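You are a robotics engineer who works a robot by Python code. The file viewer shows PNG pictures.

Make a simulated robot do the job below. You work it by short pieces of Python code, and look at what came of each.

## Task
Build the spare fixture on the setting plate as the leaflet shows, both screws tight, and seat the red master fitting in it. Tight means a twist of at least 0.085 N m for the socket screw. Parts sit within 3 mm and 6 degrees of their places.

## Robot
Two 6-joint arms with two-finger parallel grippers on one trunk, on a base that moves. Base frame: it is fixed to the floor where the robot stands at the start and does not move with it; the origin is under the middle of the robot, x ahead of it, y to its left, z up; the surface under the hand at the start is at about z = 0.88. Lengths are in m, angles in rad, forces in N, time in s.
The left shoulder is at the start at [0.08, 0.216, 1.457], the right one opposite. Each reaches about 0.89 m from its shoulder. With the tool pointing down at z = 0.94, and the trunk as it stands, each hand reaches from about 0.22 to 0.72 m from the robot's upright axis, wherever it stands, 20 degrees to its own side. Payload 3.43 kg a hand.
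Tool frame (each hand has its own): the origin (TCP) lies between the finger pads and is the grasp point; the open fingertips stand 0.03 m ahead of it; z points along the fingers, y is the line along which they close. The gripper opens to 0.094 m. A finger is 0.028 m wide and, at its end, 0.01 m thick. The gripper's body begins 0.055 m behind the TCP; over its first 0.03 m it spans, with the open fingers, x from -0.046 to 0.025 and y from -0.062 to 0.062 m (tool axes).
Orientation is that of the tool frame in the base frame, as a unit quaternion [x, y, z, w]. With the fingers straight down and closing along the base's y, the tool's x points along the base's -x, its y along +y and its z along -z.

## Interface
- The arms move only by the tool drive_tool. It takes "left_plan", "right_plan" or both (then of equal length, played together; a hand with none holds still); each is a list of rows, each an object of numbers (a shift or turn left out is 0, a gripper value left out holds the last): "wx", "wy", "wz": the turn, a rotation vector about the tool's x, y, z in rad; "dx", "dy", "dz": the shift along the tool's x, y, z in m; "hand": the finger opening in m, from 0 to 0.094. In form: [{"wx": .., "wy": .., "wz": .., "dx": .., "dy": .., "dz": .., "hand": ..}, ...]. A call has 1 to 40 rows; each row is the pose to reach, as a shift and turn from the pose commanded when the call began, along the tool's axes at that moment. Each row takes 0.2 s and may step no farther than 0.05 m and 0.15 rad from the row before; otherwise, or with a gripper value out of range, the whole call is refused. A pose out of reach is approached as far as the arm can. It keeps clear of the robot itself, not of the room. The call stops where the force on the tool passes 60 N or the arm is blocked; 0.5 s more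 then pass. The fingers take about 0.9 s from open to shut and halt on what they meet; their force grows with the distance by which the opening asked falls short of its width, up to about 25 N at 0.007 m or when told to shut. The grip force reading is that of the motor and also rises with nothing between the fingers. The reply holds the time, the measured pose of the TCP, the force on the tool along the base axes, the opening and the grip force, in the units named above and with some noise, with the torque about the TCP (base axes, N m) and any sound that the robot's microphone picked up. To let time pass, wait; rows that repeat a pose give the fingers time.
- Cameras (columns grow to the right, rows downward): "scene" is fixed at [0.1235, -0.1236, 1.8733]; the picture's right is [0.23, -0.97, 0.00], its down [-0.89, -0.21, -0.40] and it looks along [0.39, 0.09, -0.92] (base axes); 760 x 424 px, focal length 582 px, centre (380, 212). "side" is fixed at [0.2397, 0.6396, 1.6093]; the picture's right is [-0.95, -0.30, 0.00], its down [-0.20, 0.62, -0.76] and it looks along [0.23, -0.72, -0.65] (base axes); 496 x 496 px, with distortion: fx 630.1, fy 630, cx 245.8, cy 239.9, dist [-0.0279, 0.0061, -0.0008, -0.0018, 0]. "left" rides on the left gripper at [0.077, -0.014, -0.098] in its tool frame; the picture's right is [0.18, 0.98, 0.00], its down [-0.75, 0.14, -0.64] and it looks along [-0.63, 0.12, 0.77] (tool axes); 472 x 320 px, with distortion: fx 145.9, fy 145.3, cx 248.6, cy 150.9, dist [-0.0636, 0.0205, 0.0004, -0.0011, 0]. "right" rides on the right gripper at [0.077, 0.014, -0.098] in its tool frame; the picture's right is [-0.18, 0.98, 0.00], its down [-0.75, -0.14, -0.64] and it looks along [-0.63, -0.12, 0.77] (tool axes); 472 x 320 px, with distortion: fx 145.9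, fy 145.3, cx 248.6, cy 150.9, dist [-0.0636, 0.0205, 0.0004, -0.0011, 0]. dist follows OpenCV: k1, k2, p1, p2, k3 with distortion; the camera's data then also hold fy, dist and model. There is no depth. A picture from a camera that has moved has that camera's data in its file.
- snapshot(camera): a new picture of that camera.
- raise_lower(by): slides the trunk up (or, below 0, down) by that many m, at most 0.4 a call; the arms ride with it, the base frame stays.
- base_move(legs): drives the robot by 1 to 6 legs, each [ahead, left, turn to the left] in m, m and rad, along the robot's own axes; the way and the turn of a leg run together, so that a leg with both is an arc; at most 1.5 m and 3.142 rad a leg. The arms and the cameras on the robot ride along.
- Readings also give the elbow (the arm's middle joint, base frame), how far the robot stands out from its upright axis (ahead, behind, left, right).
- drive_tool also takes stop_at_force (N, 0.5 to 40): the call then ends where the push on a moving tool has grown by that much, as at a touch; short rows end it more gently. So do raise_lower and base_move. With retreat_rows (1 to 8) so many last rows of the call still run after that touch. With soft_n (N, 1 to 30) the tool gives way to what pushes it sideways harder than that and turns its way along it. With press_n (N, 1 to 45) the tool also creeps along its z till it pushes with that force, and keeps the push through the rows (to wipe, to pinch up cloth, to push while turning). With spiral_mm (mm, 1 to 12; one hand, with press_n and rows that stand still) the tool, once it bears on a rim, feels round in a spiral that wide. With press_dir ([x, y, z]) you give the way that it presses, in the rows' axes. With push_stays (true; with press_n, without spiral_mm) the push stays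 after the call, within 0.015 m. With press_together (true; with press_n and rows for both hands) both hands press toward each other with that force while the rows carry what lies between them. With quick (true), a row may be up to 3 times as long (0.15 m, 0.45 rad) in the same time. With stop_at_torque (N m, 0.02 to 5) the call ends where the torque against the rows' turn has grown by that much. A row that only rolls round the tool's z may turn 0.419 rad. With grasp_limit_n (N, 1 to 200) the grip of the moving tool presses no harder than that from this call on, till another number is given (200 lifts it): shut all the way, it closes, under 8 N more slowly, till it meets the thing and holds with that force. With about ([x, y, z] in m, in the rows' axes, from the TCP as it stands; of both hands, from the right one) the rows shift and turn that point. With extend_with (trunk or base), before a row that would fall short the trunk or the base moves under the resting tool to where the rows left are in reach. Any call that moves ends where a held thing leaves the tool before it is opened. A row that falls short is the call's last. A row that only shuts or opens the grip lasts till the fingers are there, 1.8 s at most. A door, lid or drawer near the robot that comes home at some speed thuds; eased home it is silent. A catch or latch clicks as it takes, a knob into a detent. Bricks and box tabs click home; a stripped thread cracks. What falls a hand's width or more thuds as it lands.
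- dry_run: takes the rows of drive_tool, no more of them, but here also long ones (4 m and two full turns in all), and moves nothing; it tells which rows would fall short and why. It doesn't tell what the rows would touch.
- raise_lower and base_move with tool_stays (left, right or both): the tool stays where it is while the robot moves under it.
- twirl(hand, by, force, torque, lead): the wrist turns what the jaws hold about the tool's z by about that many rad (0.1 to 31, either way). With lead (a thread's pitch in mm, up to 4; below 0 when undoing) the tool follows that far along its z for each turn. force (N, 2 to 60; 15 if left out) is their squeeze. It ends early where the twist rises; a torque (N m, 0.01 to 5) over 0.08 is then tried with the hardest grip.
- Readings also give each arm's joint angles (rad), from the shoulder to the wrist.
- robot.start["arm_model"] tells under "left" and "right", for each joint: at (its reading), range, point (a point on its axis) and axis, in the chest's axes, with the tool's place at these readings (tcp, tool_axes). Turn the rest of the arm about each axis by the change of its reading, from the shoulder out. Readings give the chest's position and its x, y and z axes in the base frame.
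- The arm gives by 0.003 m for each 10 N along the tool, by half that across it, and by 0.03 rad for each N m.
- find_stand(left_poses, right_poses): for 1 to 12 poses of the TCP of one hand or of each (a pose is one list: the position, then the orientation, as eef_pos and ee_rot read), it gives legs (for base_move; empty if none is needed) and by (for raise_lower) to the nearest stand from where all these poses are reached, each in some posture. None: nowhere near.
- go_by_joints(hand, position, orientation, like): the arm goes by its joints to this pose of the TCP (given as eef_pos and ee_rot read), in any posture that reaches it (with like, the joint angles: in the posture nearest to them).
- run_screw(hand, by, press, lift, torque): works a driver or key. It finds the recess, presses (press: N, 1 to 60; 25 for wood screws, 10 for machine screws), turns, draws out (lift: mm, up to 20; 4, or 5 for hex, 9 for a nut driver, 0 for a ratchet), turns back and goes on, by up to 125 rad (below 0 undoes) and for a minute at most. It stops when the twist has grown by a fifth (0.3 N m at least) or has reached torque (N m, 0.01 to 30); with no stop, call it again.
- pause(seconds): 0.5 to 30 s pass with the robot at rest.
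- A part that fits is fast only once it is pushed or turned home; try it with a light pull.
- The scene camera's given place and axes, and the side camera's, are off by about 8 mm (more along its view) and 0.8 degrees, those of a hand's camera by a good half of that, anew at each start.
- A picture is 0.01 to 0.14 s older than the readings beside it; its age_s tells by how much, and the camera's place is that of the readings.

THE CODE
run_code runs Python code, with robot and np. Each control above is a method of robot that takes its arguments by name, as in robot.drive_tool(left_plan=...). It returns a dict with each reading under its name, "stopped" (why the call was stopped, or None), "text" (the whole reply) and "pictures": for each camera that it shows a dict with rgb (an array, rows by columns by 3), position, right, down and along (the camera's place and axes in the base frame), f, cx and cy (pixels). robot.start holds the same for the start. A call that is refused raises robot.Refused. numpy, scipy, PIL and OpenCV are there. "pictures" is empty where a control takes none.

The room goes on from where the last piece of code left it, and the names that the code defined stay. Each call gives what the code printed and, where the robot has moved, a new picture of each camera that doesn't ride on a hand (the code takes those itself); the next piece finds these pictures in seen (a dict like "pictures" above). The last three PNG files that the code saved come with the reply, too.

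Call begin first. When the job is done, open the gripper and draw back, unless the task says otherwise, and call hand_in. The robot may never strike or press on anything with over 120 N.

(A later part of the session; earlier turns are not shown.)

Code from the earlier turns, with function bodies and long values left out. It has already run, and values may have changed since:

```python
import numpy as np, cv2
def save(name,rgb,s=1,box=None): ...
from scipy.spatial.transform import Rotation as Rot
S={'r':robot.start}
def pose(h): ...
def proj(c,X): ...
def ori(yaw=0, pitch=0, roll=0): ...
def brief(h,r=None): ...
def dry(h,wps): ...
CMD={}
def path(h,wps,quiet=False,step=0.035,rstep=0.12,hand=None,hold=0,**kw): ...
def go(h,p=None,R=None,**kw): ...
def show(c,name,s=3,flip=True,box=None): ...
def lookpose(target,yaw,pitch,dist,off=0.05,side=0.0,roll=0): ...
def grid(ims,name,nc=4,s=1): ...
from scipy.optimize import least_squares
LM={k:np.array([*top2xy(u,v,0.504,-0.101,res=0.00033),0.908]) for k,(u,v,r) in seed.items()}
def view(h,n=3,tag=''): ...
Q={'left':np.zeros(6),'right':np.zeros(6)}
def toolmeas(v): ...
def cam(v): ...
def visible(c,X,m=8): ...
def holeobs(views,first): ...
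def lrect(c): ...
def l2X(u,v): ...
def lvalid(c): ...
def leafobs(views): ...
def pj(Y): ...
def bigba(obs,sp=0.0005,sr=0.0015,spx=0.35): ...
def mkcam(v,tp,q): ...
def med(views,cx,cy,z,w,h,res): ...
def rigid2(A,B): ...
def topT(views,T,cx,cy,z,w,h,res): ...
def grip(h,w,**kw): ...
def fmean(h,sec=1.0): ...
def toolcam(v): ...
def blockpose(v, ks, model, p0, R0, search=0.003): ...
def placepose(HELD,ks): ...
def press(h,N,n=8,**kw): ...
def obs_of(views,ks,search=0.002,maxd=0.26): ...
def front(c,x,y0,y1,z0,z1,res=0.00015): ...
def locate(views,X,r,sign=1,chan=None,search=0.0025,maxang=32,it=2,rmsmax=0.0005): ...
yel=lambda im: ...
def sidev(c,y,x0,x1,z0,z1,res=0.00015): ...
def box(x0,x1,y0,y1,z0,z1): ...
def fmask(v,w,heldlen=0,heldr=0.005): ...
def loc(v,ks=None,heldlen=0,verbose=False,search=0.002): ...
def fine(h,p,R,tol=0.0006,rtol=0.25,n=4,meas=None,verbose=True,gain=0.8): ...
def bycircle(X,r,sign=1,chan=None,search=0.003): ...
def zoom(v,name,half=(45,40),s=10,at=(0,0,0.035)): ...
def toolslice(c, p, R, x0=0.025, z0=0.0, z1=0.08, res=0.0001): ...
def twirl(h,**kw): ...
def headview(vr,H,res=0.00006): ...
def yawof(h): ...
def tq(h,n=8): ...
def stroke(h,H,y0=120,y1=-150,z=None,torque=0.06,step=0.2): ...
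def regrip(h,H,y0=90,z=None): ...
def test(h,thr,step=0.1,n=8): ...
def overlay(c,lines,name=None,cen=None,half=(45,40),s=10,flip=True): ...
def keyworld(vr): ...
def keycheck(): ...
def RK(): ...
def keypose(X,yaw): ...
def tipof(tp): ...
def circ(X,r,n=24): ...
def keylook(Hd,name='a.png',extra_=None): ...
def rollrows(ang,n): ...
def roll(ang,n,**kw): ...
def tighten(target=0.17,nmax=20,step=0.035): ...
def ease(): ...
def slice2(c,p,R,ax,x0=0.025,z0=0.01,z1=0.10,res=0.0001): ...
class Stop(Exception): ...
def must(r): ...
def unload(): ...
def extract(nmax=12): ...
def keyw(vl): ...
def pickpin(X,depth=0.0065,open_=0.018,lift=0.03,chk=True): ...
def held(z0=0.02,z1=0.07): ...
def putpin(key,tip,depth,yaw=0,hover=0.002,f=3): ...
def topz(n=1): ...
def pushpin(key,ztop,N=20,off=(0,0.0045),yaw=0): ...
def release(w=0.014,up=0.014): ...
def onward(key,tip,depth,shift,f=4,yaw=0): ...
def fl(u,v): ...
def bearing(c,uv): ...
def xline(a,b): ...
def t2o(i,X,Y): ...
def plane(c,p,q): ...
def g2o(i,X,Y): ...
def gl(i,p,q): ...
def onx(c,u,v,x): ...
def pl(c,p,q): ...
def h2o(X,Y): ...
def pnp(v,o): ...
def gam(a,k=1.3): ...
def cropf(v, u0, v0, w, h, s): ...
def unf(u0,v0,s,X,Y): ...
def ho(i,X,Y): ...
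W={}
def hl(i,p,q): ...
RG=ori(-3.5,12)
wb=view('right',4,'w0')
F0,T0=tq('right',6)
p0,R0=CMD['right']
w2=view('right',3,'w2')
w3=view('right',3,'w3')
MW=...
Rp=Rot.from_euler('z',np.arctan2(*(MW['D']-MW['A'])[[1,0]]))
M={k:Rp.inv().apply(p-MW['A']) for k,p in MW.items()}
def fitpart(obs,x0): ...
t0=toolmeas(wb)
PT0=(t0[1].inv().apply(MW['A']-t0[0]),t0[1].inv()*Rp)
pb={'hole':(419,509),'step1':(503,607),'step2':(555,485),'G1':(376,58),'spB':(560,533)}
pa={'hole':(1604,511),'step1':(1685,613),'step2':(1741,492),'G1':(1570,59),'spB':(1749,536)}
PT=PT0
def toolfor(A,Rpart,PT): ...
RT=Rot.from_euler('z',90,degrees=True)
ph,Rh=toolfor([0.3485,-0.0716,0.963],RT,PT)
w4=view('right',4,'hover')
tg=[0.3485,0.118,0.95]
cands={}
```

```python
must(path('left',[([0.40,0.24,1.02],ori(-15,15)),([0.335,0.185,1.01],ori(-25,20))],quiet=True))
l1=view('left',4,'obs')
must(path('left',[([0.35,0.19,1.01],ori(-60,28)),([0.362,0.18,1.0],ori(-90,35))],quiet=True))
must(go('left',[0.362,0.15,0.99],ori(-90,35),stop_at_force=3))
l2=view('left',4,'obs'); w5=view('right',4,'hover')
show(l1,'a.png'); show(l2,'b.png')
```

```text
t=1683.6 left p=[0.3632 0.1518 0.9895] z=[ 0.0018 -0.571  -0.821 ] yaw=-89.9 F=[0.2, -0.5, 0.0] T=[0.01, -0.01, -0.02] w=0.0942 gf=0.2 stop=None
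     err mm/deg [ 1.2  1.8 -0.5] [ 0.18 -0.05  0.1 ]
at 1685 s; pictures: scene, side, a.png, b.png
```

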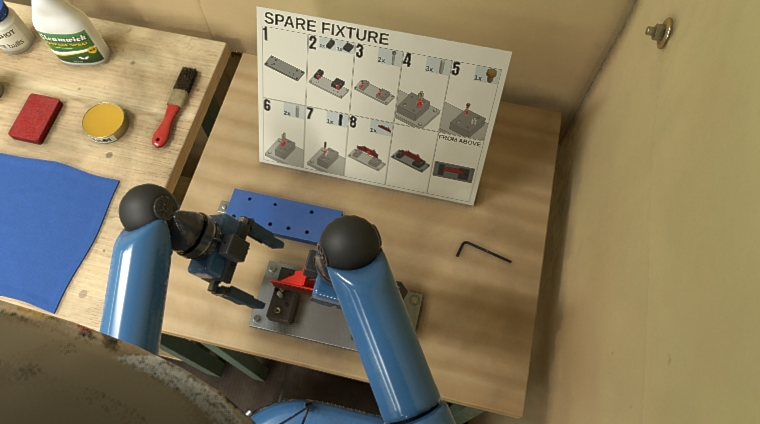

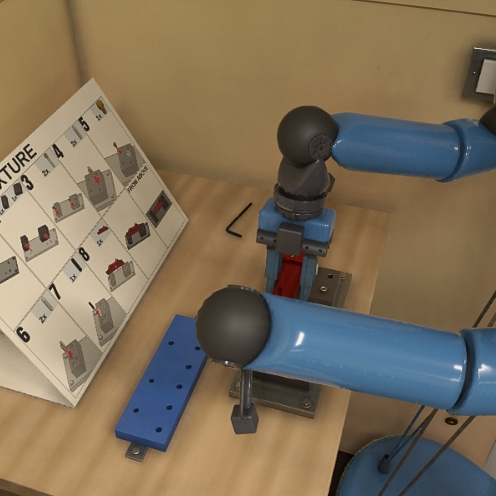

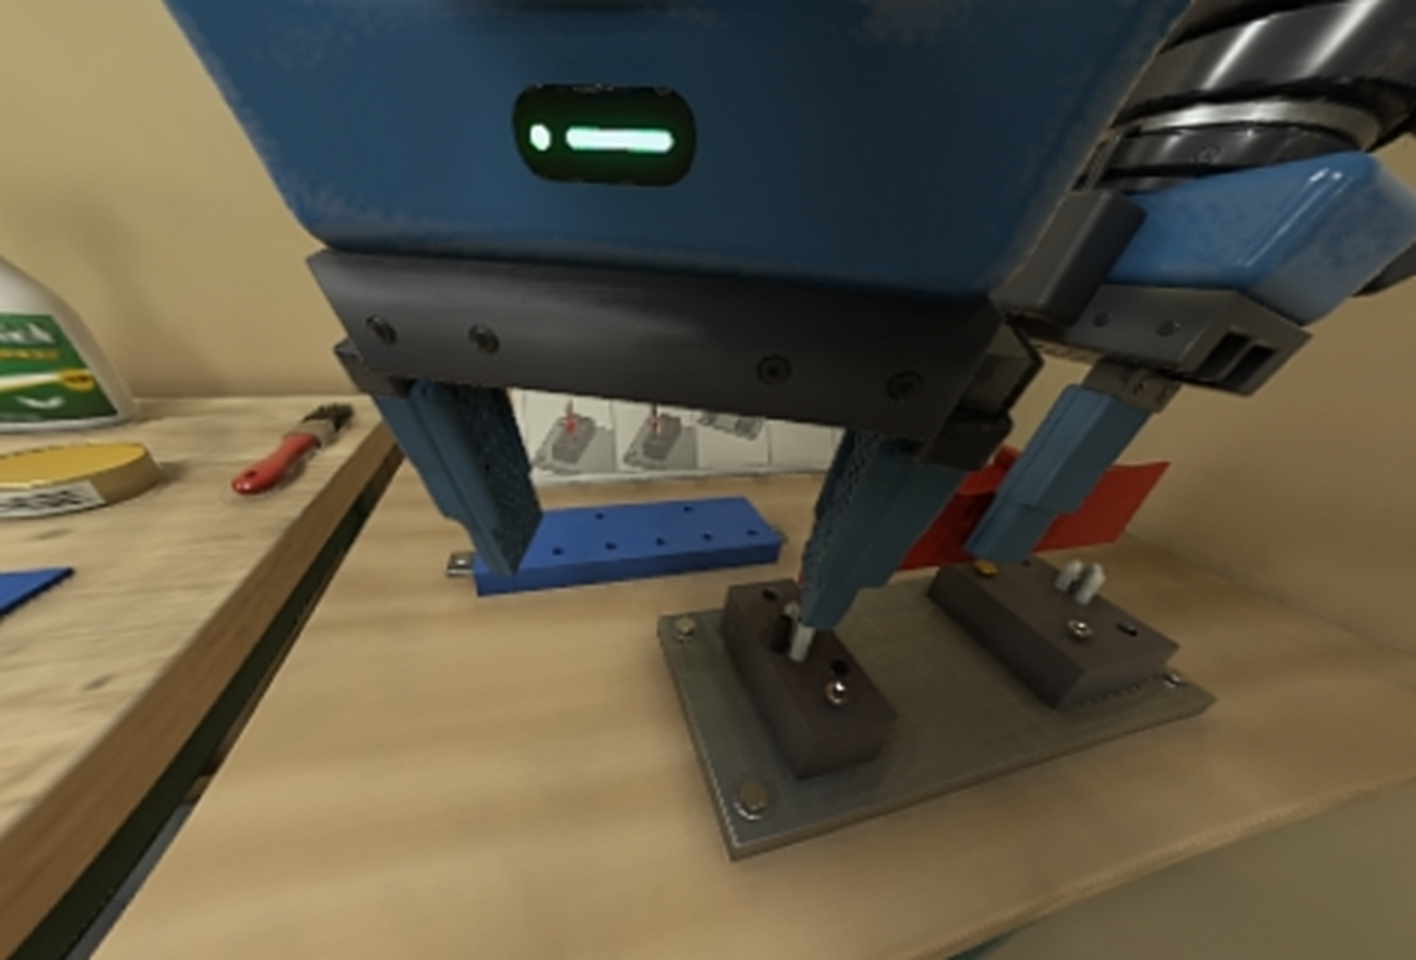

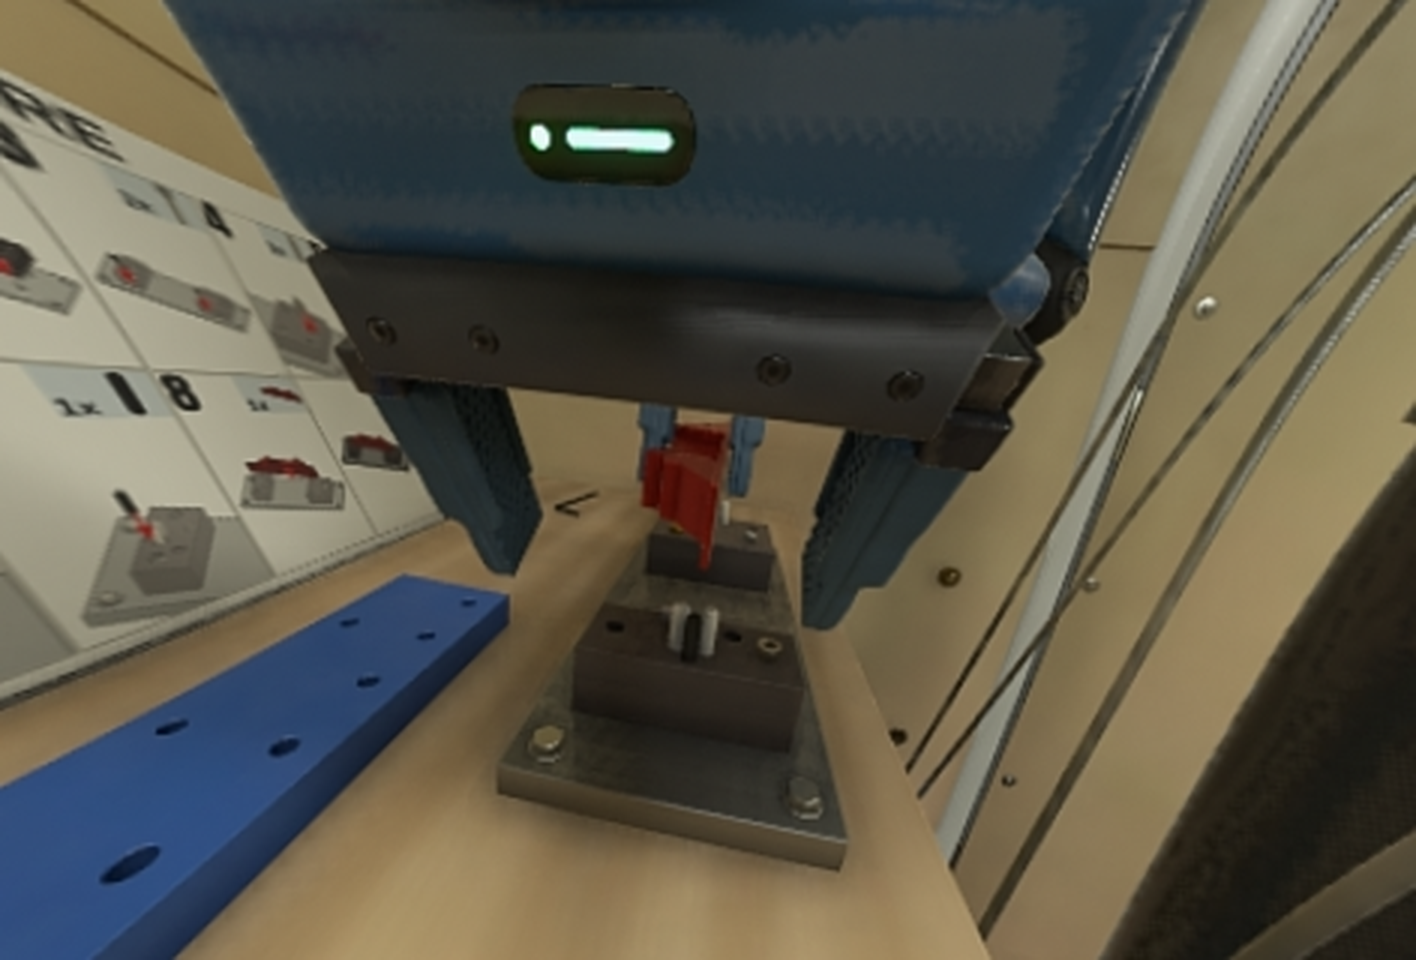

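```python
PINS={'w1':(0.3542,-0.0684),'w2':(0.3426,-0.0683),'wo':(0.3483,-0.0756),'n1':(0.3544,0.115),'n2':(0.3428,0.1151),'no':(0.3487,0.1225)}
def partworld(tp,PT): return tp[0]+tp[1].apply(PT[0]),tp[1]*PT[1]
def plines(PW,t=0.0014):
    f=lambda p:PW[0]+PW[1].apply(p)
    L=[[f(M[k]+[0,s*t,0]) for k in 'ABCDA'] for s in (1,-1)]
    L+=[[f(M[k])] for k in ('hole','spT','spB','step1','step2','G1','G2')]
    return L
def pinlines(ks): return [[[*PINS[k],0.9252],[*PINS[k],0.9433]] for k in ks]
for q in (l1,l2): loc(q,verbose=True)
PW=partworld(toolmeas(w5),PT); print(PW[0],PW[0]+PW[1].apply(M['D']))
def ov(v,L,cen,half,s,k=1.5):
    c=dict(cam(v)); c['rgb']=gam(c['rgb'],k); return overlay(c,L,None,cen=cen,half=half,s=s)
save('a.png',ov(l2,plines(PW)+pinlines(PINS),[0.352,0.118,0.962],(35,48),14))
save('b.png',ov(l1,plines(PW)+pinlines(PINS),[0.3485,0.03,0.96],(80,50),10))
save('c.png',ov(w5,plines(PW)+pinlines(PINS),[0.36,-0.03,0.98],(50,90),7))
```

```text
loc ['FnD1', 'FnD2'] rms 0.19 d [-0.94 -0.45  0.3 ]
[ 0.3486 -0.0692  0.9635] [0.3491 0.1211 0.9635]
at 1685 s; pictures: a.png, b.png, c.png
```

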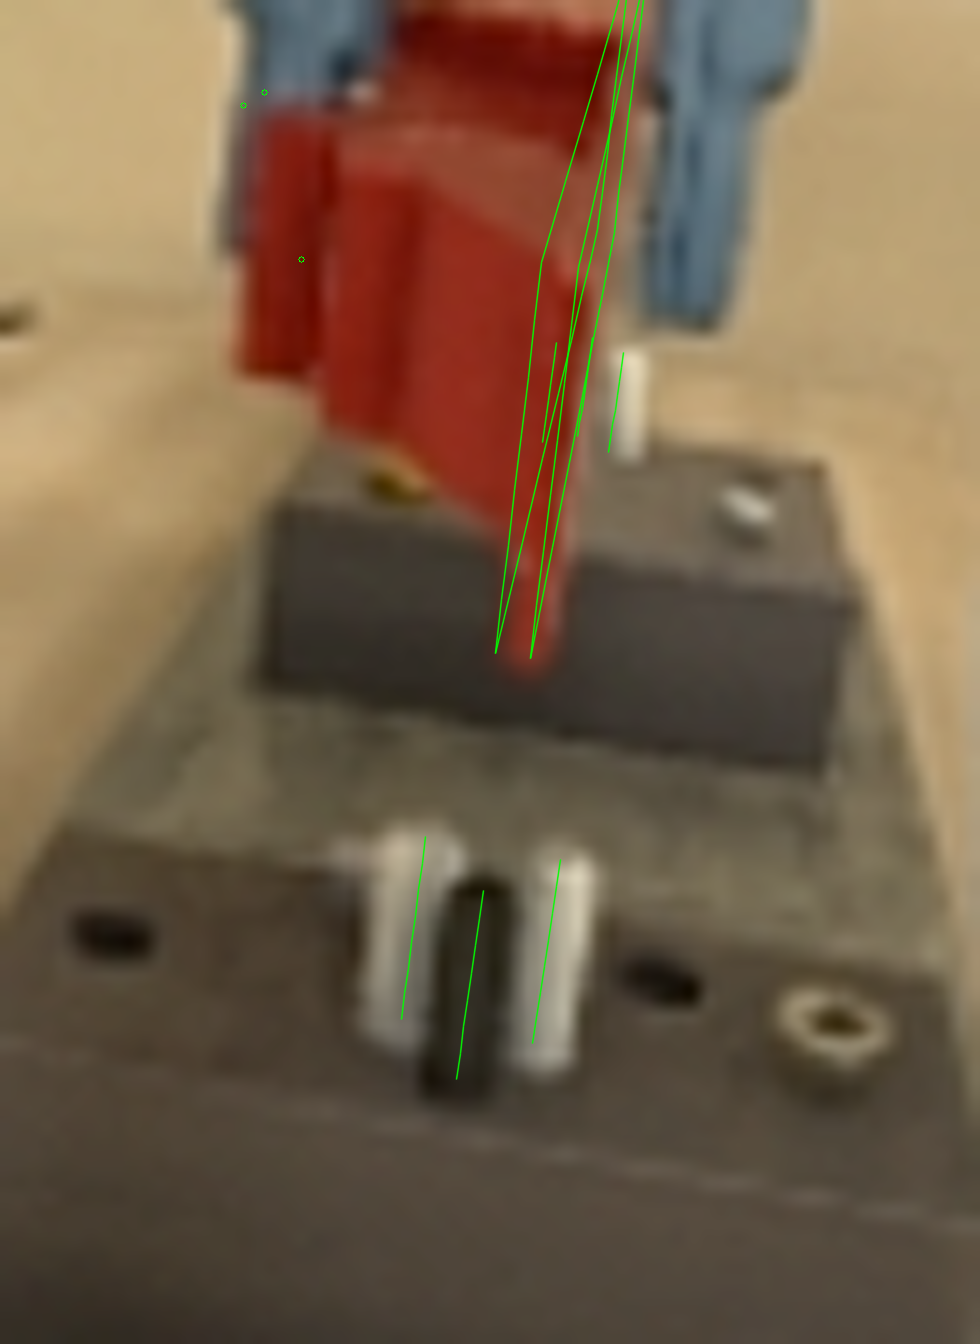

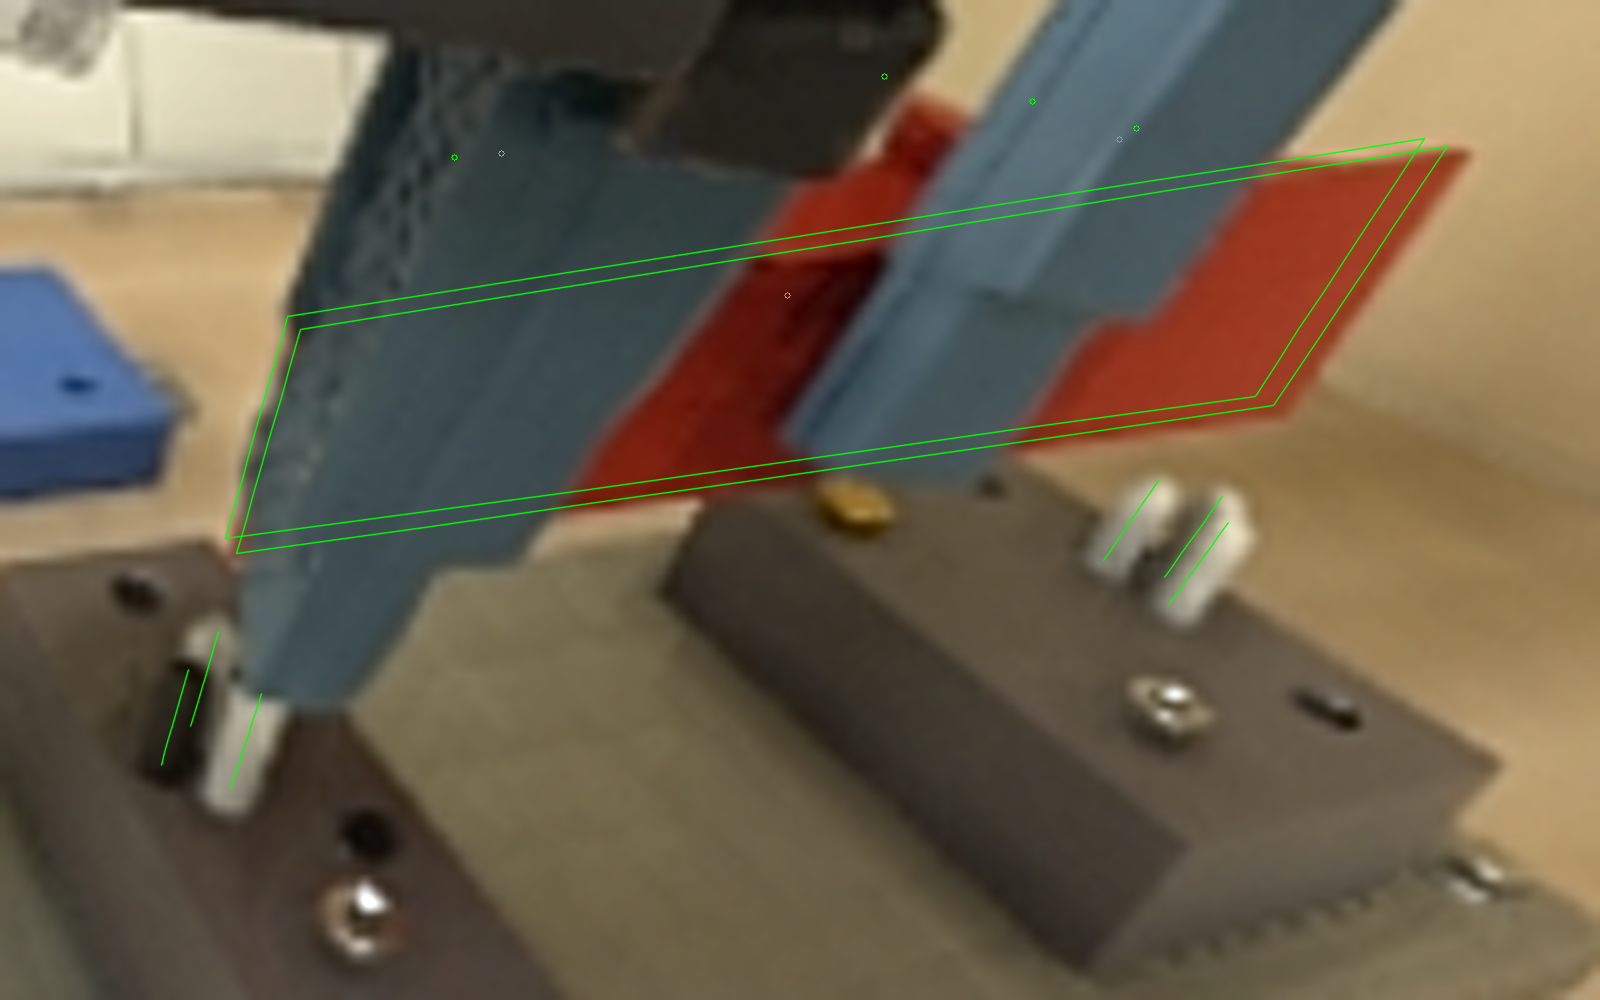

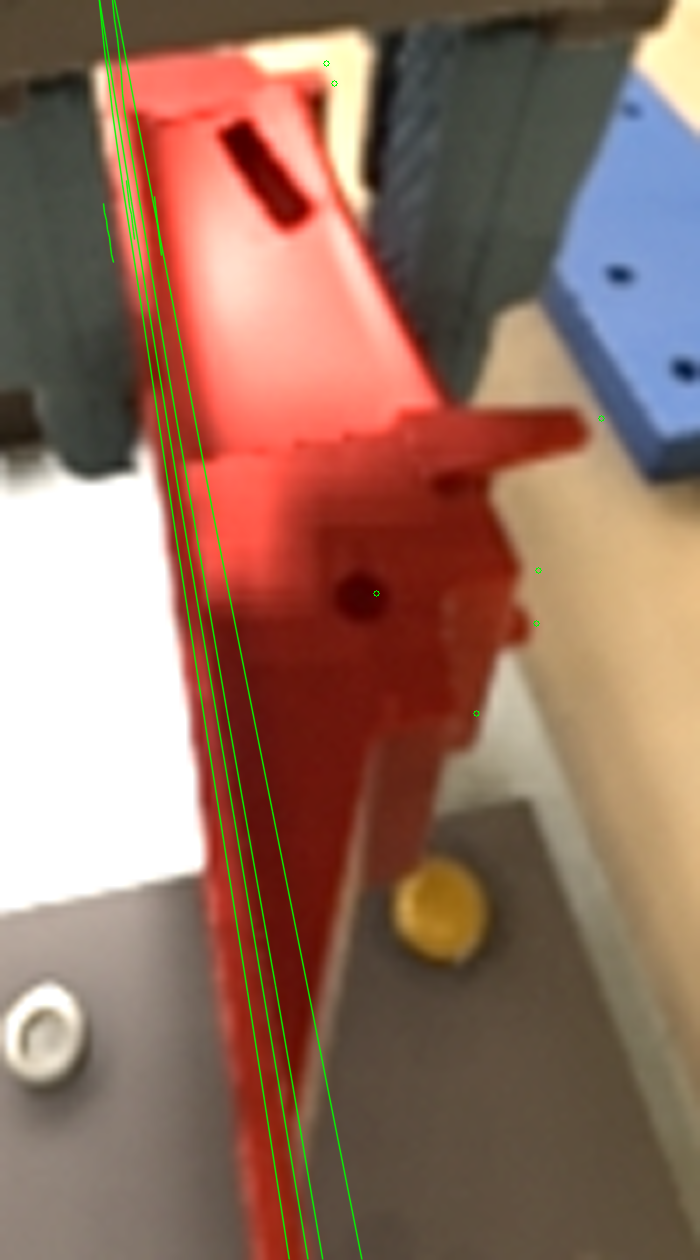

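```python
def ovinv(v,cen,half,s):
    c=cam(v); u,w=proj(c,cen)[0]; u=int(u); w=int(w); u=min(max(u,half[0]),472-half[0]); w=min(max(w,half[1]),320-half[1])
    return lambda X,Y:(u-half[0]+2*half[0]-1-((X+.5)/s-.5), w-half[1]+2*half[1]-1-((Y+.5)/s-.5))
M['Ao']=M['A']+[0,0.0014,0]; M['Bo']=M['B']+[0,0.0014,0]; M['Do']=M['D']+[0,0.0014,0]; M['Co']=M['C']+[0,0.0014,0]
FX={k:np.array([*p,0.9433]) for k,p in PINS.items()}
FX['btn']=np.array([0.374,-0.0294,0.9303]); FX['sw']=np.array([0.3214,-0.0338,0.9312]); FX['sn']=np.array([0.3176,0.1122,0.9312])
for k in LM:
    if k.startswith('F'): FX[k]=LM[k]
print({k:np.round(v,4).tolist() for k,v in FX.items() if k.startswith('F')})
def bundle(views,PW0,prior=(0.003,0.03),sig=0.5):
    # views: list of (v, inv, {name:(X,Y)})
    n=len(views); tps=[toolmeas(v) for v,_,_ in views]
    def un(x):
        PW=(PW0[0]+x[:3],Rot.from_rotvec(x[3:6])*PW0[1])
        return PW,[(tp[0]+x[6+6*i:9+6*i],Rot.from_rotvec(x[9+6*i:12+6*i])*tp[1]) for i,tp in enumerate(tps)]
    def f(x,show=False):
        PW,T=un(x); r=[]
        for (v,inv,o),t in zip(views,T):
            c=mkcam(v,t,Q[v['hand']])
            for k,xy in o.items():
                X=FX[k] if k in FX else PW[0]+PW[1].apply(M[k]); e=proj(c,X)[0]-inv(*xy); r.append(e/sig)
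                if show: print('  ',v['hand'],k,np.round(e,1),end=';')
            if show: print()
        r.append(x[:3]/prior[0]); r.append(x[3:6]/prior[1])
        for i in range(n): r+= [x[6+6*i:9+6*i]/0.0007,x[9+6*i:12+6*i]/0.003]
        return np.concatenate(r)
    s=least_squares(f,np.zeros(6+6*n),x_scale=1e-3,loss='soft_l1',f_scale=1.5); f(s.x,True)
    PW,T=un(s.x); cov=np.linalg.inv(s.jac.T@s.jac)
    print('A',np.round(PW[0],4),'D',np.round(PW[0]+PW[1].apply(M['D']),4),'rot',np.round(np.degrees((PW[1]*RT.inv()).as_rotvec()),2),'sd',np.round(np.sqrt(np.diag(cov))[:3]*1000,2),np.round(np.degrees(np.sqrt(np.diag(cov))[3:6]),2))
    return PW,T
vs=[(w5,ovinv(w5,[0.36,-0.03,0.98],(50,90),7),{'hole':(359,597),'spT':(588,428),'step2':(520,575),'step1':(452,718),'G1':(322,75),'spB':(530,626),'btn':(440,908),'sw':(42,1033)}),
(l2,ovinv(l2,[0.352,0.118,0.962],(35,48),14),{'D':(527,677),'C':(574,278),'n1':(423,838),'n2':(568,860),'no':(482,888),'w2':(632,352),'sn':(833,1022),'sw':(748,505),'FnD1':(112,938) ,'FnD2':(663,984)}),
(l1,ovinv(l1,[0.3485,0.03,0.96],(80,50),10),{'Ao':(1290,417),'Bo':(1472,152),'Do':(233,565),'btn':(857,503),'sw':(1168,703),'sn':(362,915),'w1':(1165,488),'wo':(1232,498),'n1':(212,630),'no':(187,670)})]
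if FX['FnD1'][0]<FX['FnD2'][0]: vs[1][2]['FnD1'],vs[1][2]['FnD2']=vs[1][2]['FnD2'],vs[1][2]['FnD1']
PW,T=bundle(vs,PW)
PT=(T[0][1].inv().apply(PW[0]-T[0][0]),T[0][1].inv()*PW[1]); print(PT[0],PT0[0],np.degrees((PT[1]*PT0[1].inv()).as_rotvec()))
```

```text
{'FwA': [0.374, -0.0294, 0.9252], 'FwD1': [0.3783, -0.0686, 0.9253], 'FwP1': [0.3542, -0.0684, 0.9253], 'FwP3': [0.3483, -0.0756, 0.9254], 'FwP2': [0.3426, -0.0683, 0.9252], 'FwD2': [0.3183, -0.0682, 0.9254], 'FwS': [0.3215, -0.0336, 0.9253], 'FnS': [0.3177, 0.1123, 0.9254], 'FnD1': [0.3317, 0.1005, 0.9252], 'FnP1': [0.3428, 0.1151, 0.9251], 'FnP3': [0.3487, 0.1225, 0.9251], 'FnP2': [0.3544, 0.115, 0.9252], 'FnD2': [0.3817, 0.1099, 0.9249]}
   right hole [ 0.2 -0.1];   right spT [0.2 0.6];   right step2 [-0.  -0.1];   right step1 [-0.4 -0. ];   right G1 [0.  0.6];   right spB [ 0.4 -0.6];   right btn [0.1 0.4];   right sw [-0.1 -0.2];
   left D [0.2 0.3];   left C [ 0.  -0.4];   left n1 [-0.4  0.1];   left n2 [ 0.3 -0.1];   left no [-0.3 -0.2];   left w2 [ 0.4 -0.1];   left sn [-0.2  0.3];   left sw [0.2 0.3];   left FnD1 [-0.1  0.3];   left FnD2 [-0.4 -0.1];
   left Ao [-0.   0.2];   left Bo [ 0.2 -0.2];   left Do [-0.  -0.1];   left btn [-0.5  0.4];   left sw [-0.8 -0.1];   left sn [-0.1 -0. ];   left w1 [0.5 0.4];   left wo [ 0.7 -0.2];   left n1 [-0.4 -0.2];   left no [ 0.1 -0. ];
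A [ 0.3465 -0.069   0.9639] D [0.3483 0.1214 0.9624] rot [-0.47 -0.26 -0.53] sd [0.5  0.41 0.56] [0.22 0.51 0.18]
[0.101  0.0159 0.0164] [0.1009 0.0141 0.0163] [0.3053 0.5152 0.3717]
at 1685 s; pictures: none, as the robot has not moved
```

```python
RS=Rot.from_euler('z',89.94,degrees=True)
A0=np.array([0.3484,-0.0717,0.9485])
pt,Rt=toolfor(A0,RS,PT); print(pt)
must(go('right',pt+[0,0,0.004],Rt,step=0.004,stop_at_force=2))
fine('right',pt,Rt,tol=0.0005,rtol=0.2,n=4)
l3=view('left',4,'obs'); w6=view('right',4,'hover')
must(go('left',[0.355,0.19,1.005],ori(-80,32),quiet=True,hand=0.02))
must(path('left',[([0.33,0.19,1.005],ori(-40,28)),([0.31,0.165,1.0],ori(-10,25))],quiet=True,hand=0.004))
l4=view('left',4,'obs'); w7=view('right',4,'hover')
PW=partworld(toolmeas(w7),PT); print(PW[0],PW[0]+PW[1].apply(M['D']))
show(l4,'c.png')
save('a.png',np.hstack([ov(l3,[[FX[k]] for k in PINS]+[[PW[0]+PW[1].apply(M[k])] for k in 'CD'],[0.352,0.118,0.95],(35,42),14),ov(w7,[[FX[k]] for k in ('btn','sw')]+[[PW[0]+PW[1].apply(M[k])] for k in M],[0.36,-0.03,0.97],(50,98),6)]))
save('b.png',ov(l4,[[FX[k]] for k in PINS]+[[PW[0]+PW[1].apply(M[k])] for k in ('Ao','Bo','Co','Do')],[0.3485,0.04,0.95],(90,50),10))
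```

```text
[0.3635 0.0234 0.9866]
t=1685.6 right p=[0.3641 0.0255 0.991 ] z=[ 0.0008  0.2151 -0.9766] yaw=90.3 F=[-0.4, 0.5, -2.6] T=[-0.02, 0.03, 0.0] w=0.0368 gf=23.8 stop=None
     err mm/deg [0.59 2.11 0.43] [-0.19 -0.11 -0.13]
  fine [0.74 2.57 4.56] [-0.2  -0.1  -0.16] 
  fine [-0.64 -1.45  0.18] [-0.22 -0.15 -0.13] 
  fine [0.24 0.88 0.81] [ 0.19  0.41 -0.15] 
  fine [-1.16 -0.41 -0.82] [-0.15 -0.16  0.38] 
  fine [ 0.61  0.49 -0.7 ] [ 0.38 -0.05 -0.13] 
[ 0.349  -0.071   0.9475] [0.3496 0.1193 0.9487]
at 1696 s; pictures: scene, side, c.png, a.png, b.png
```

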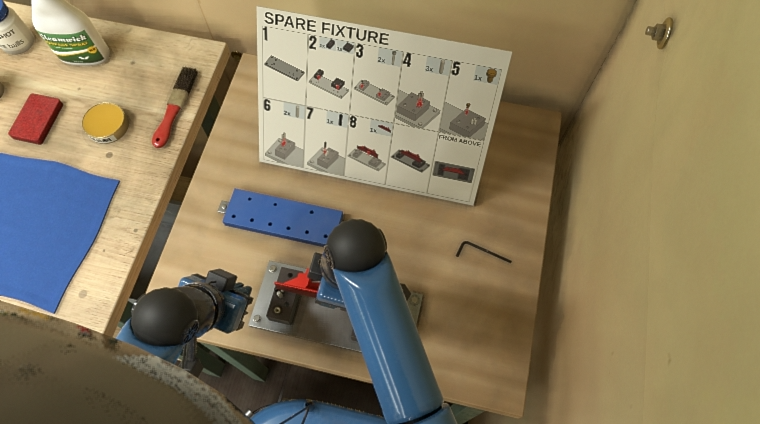

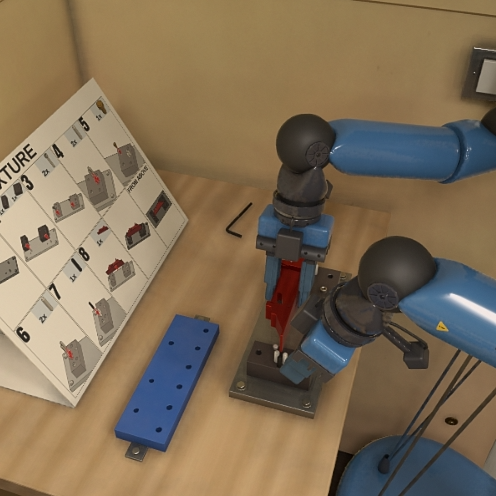

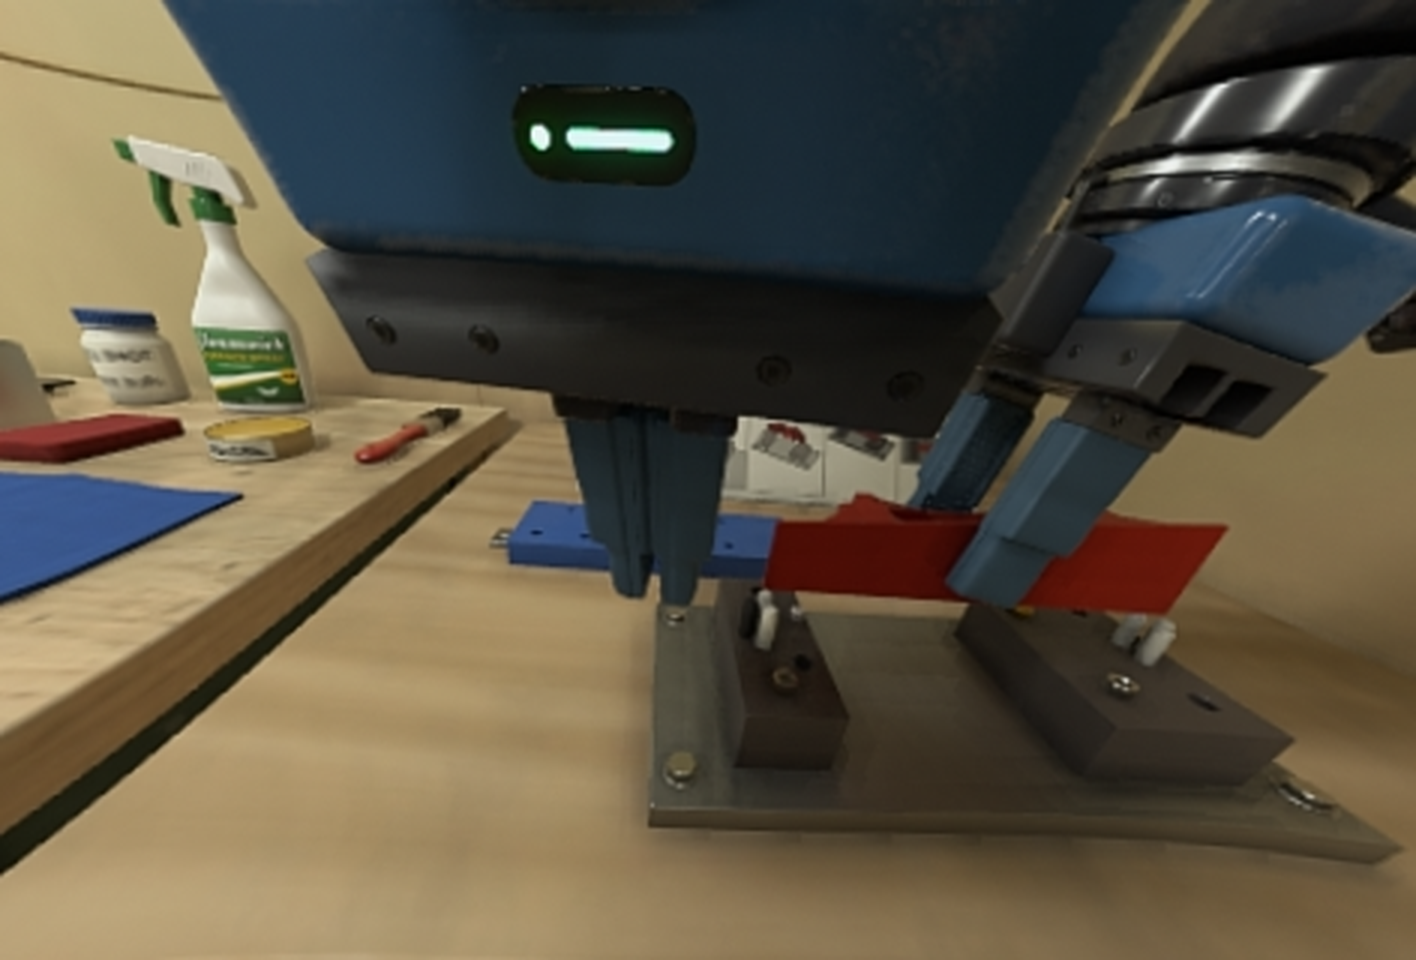

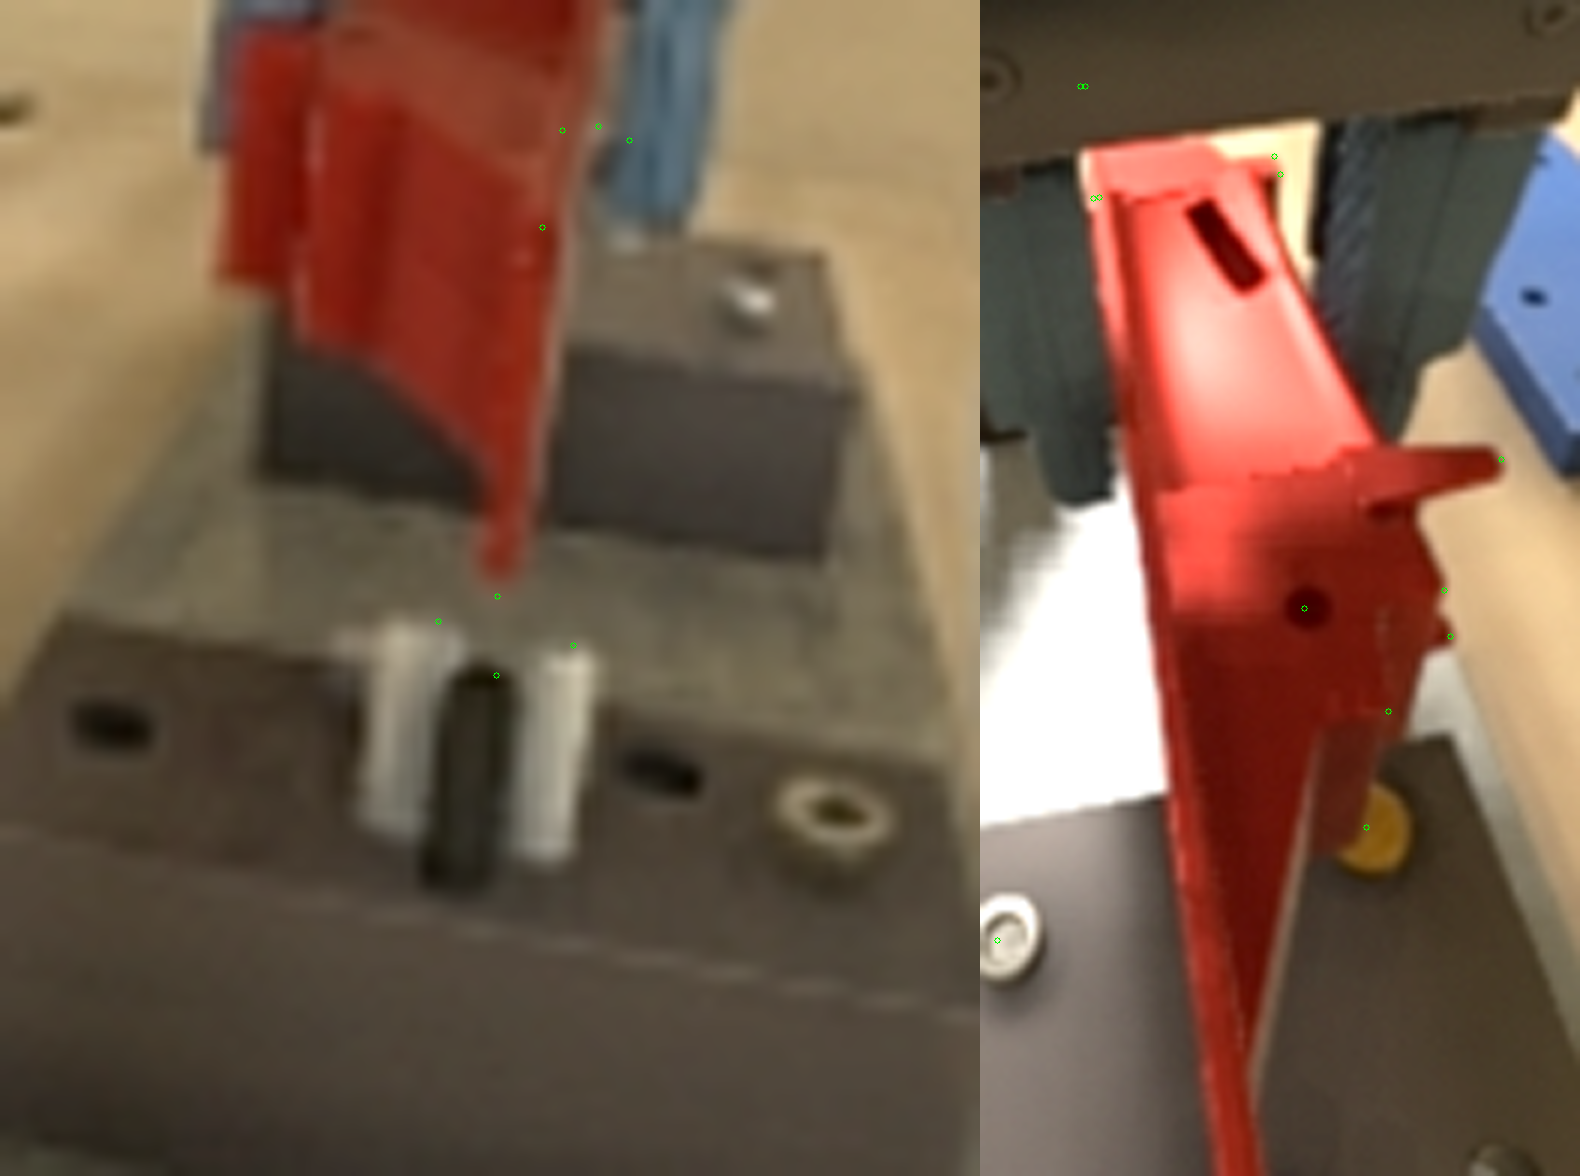

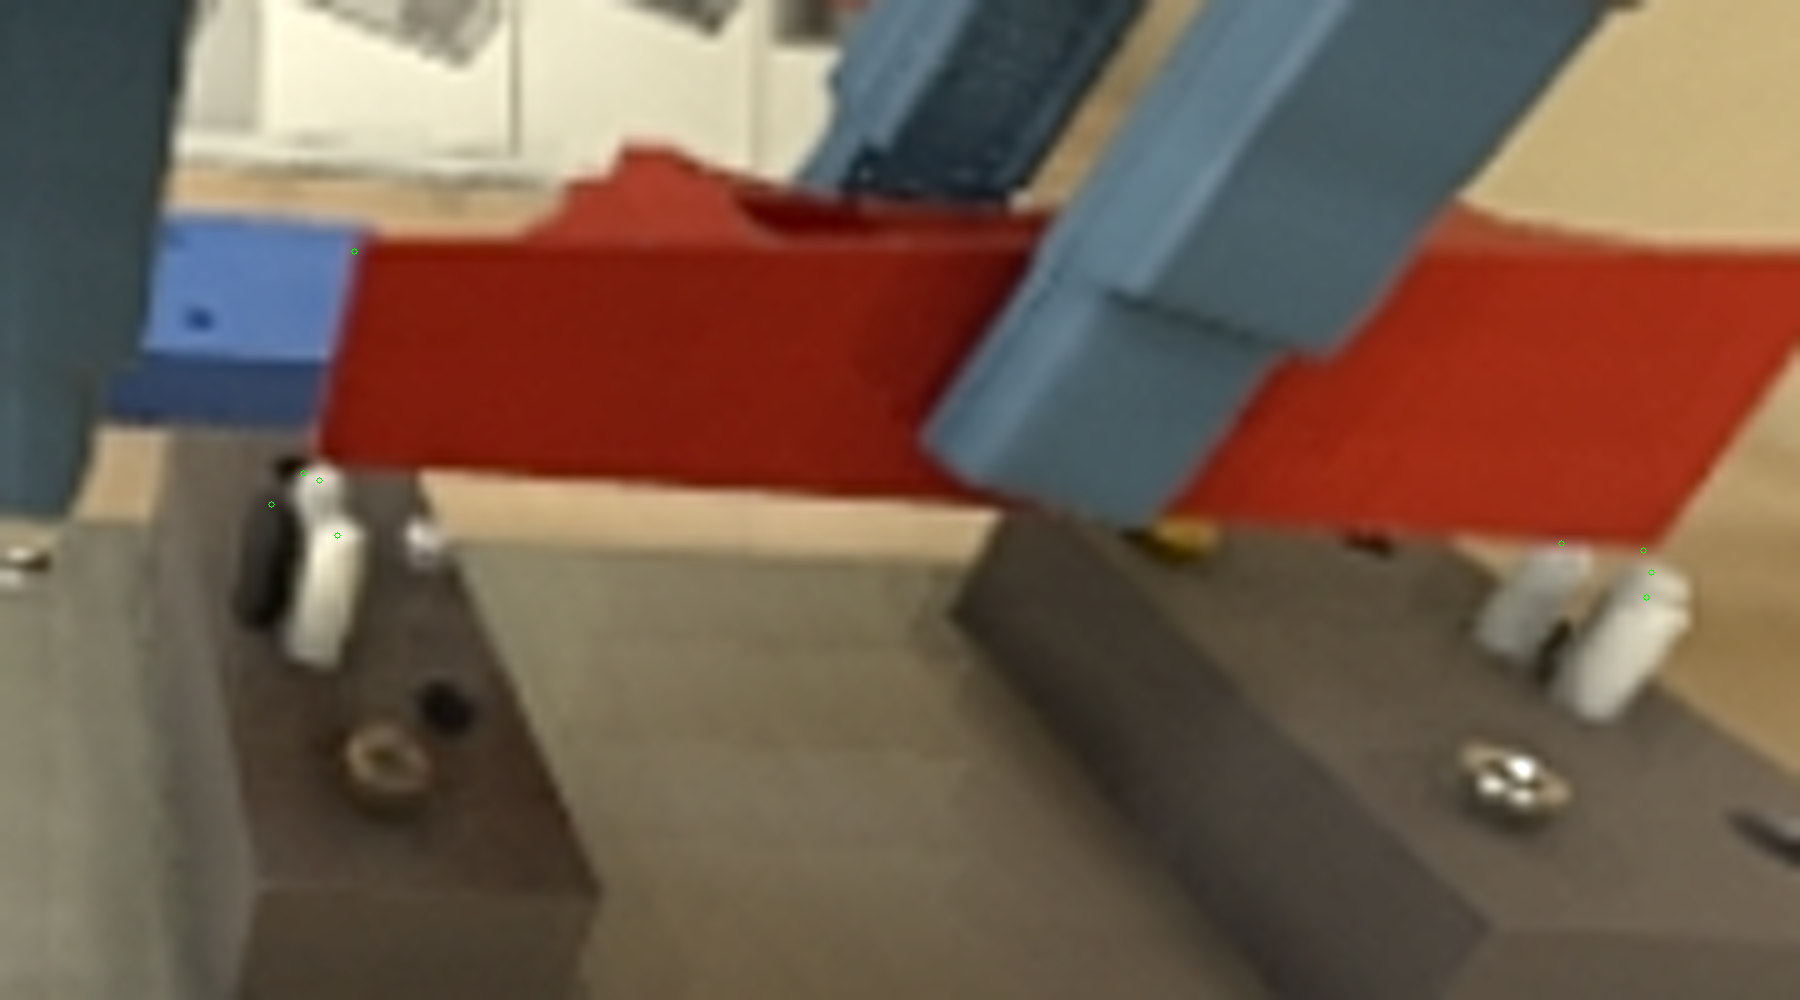

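```python
iw=ovinv(w7,[0.36,-0.03,0.97],(50,98),6)
vs=[(w7,lambda X,Y:iw(X-980,Y),{'hole':(1307,608),'spT':(1503,464),'step2':(1444,588),'step1':(1385,712),'G1':(1272,160),'spB':(1452,634),'btn':(1370,829),'sw':(1004,937)}),
(l3,ovinv(l3,[0.352,0.118,0.95],(35,42),14),{'D':(496,581),'C':(547,195),'n1':(424,630),'n2':(567,652),'no':(481,677),'sn':(833,811),'sw':(748,298),'FnD2':(112,727) ,'FnD1':(663,773)}),
(l4,ovinv(l4,[0.3485,0.04,0.95],(90,50),10),{'Ao':(1654,551),'Co':(360,248),'Do':(311,463),'sw':(1513,778),'sn':(386,762),'w1':(1568,552),'wo':(1657,577),'w2':(1657,603),'n1':(320,478),'n2':(337,533),'no':(272,505),'FnD1':(447,707)})]
PW,T=bundle(vs,PW)
print('tool fit',T[0][0],toolmeas(w7)[0])
PT=(T[0][1].inv().apply(PW[0]-T[0][0]),T[0][1].inv()*PW[1]); print(PT[0],np.degrees((PT[1]*PT0[1].inv()).as_rotvec()))
```

```text
right hole [ 0.3 -0.2];   right spT [0.2 0.9];   right step2 [-0.1 -0.3];   right step1 [-0.6 -0.1];   right G1 [-0.2  0.9];   right spB [ 0.3 -0.1];   right btn [0.2 0.3];   right sw [ 0.1 -0.3];
   left D [-0.1 -0.1];   left C [ 0.1 -1. ];   left n1 [-0.2  0.3];   left n2 [0.3 0.2];   left no [-0.3 -0.2];   left sn [-0.1  0.3];   left sw [0.3 0.5];   left FnD2 [-0.3 -0.1];   left FnD1 [0.  0.3];
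   left Ao [-0.1 -0.1];   left Co [-0.2  0.6];   left Do [ 0.2 -0.2];   left sw [-0.5  0. ];   left sn [-0.4  0.2];   left w1 [0.2 0.5];   left wo [0. 0.];   left w2 [0.6 0.1];   left n1 [-0.  -0.3];   left n2 [-0.1 -0.3];   left no [0.  0.1];   left FnD1 [ 0.3 -0.5];
A [ 0.3487 -0.0712  0.9482] D [0.3489 0.1191 0.9505] rot [ 0.7  -0.18 -0.06] sd [0.46 0.35 0.57] [0.22 0.51 0.18]
tool fit [0.3638 0.0235 0.9873] [0.3643 0.0238 0.9862]
[0.101  0.0156 0.0167] [0.4334 0.2637 0.2501]
at 1696 s; pictures: none, as the robot has not moved
```

```python
bias=T[0][0]-toolmeas(w7)[0]; Rb=T[0][1]*toolmeas(w7)[1].inv()
def nowpart(v):
    tp=toolmeas(v); return partworld((tp[0]+bias*0.5,tp[1]),PT)
def look(tag=''):
    w=view('right',3,tag); l=view('left',3,tag); PW=nowpart(w)
    print(tag,'A',np.round(PW[0],4),'D',np.round(PW[0]+PW[1].apply(M['D']),4),'rot',np.round(np.degrees((PW[1]*RT.inv()).as_rotvec()),2),'F',S['r']['right_mean force'],S['r']['right_wrist_torque'])
    return w,l,PW
def sidecrop(l,PW): return ov(l,[[PW[0]+PW[1].apply(M[k])] for k in ('Ao','Bo','Co','Do')],[0.3485,0.03,0.945],(95,30),9)
ims=[]
w,l,PW=look('0')
p0,R0=pose('right'); CMD['right']=(p0,R0)
r=go('right',p0+[-0.0004,-0.0006,-0.003],R0,step=0.001,stop_at_force=2,quiet=True); w,l,PW=look('1'); ims.append(sidecrop(l,PW))
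grid(ims,'a.png',nc=1)
```

```text
0 A [ 0.349  -0.0712  0.9478] D [0.3493 0.1192 0.9499] rot [ 0.64 -0.2  -0.09] F [0.29, 0.19, -2.7] [0.01, 0.02, -0.03]
1 A [ 0.349  -0.0724  0.9457] D [0.3494 0.1179 0.9478] rot [ 0.64 -0.13 -0.11] F [0.28, 0.06, -2.77] [0.04, 0.0, 0.02]
at 1699 s; pictures: scene, side, a.png
```

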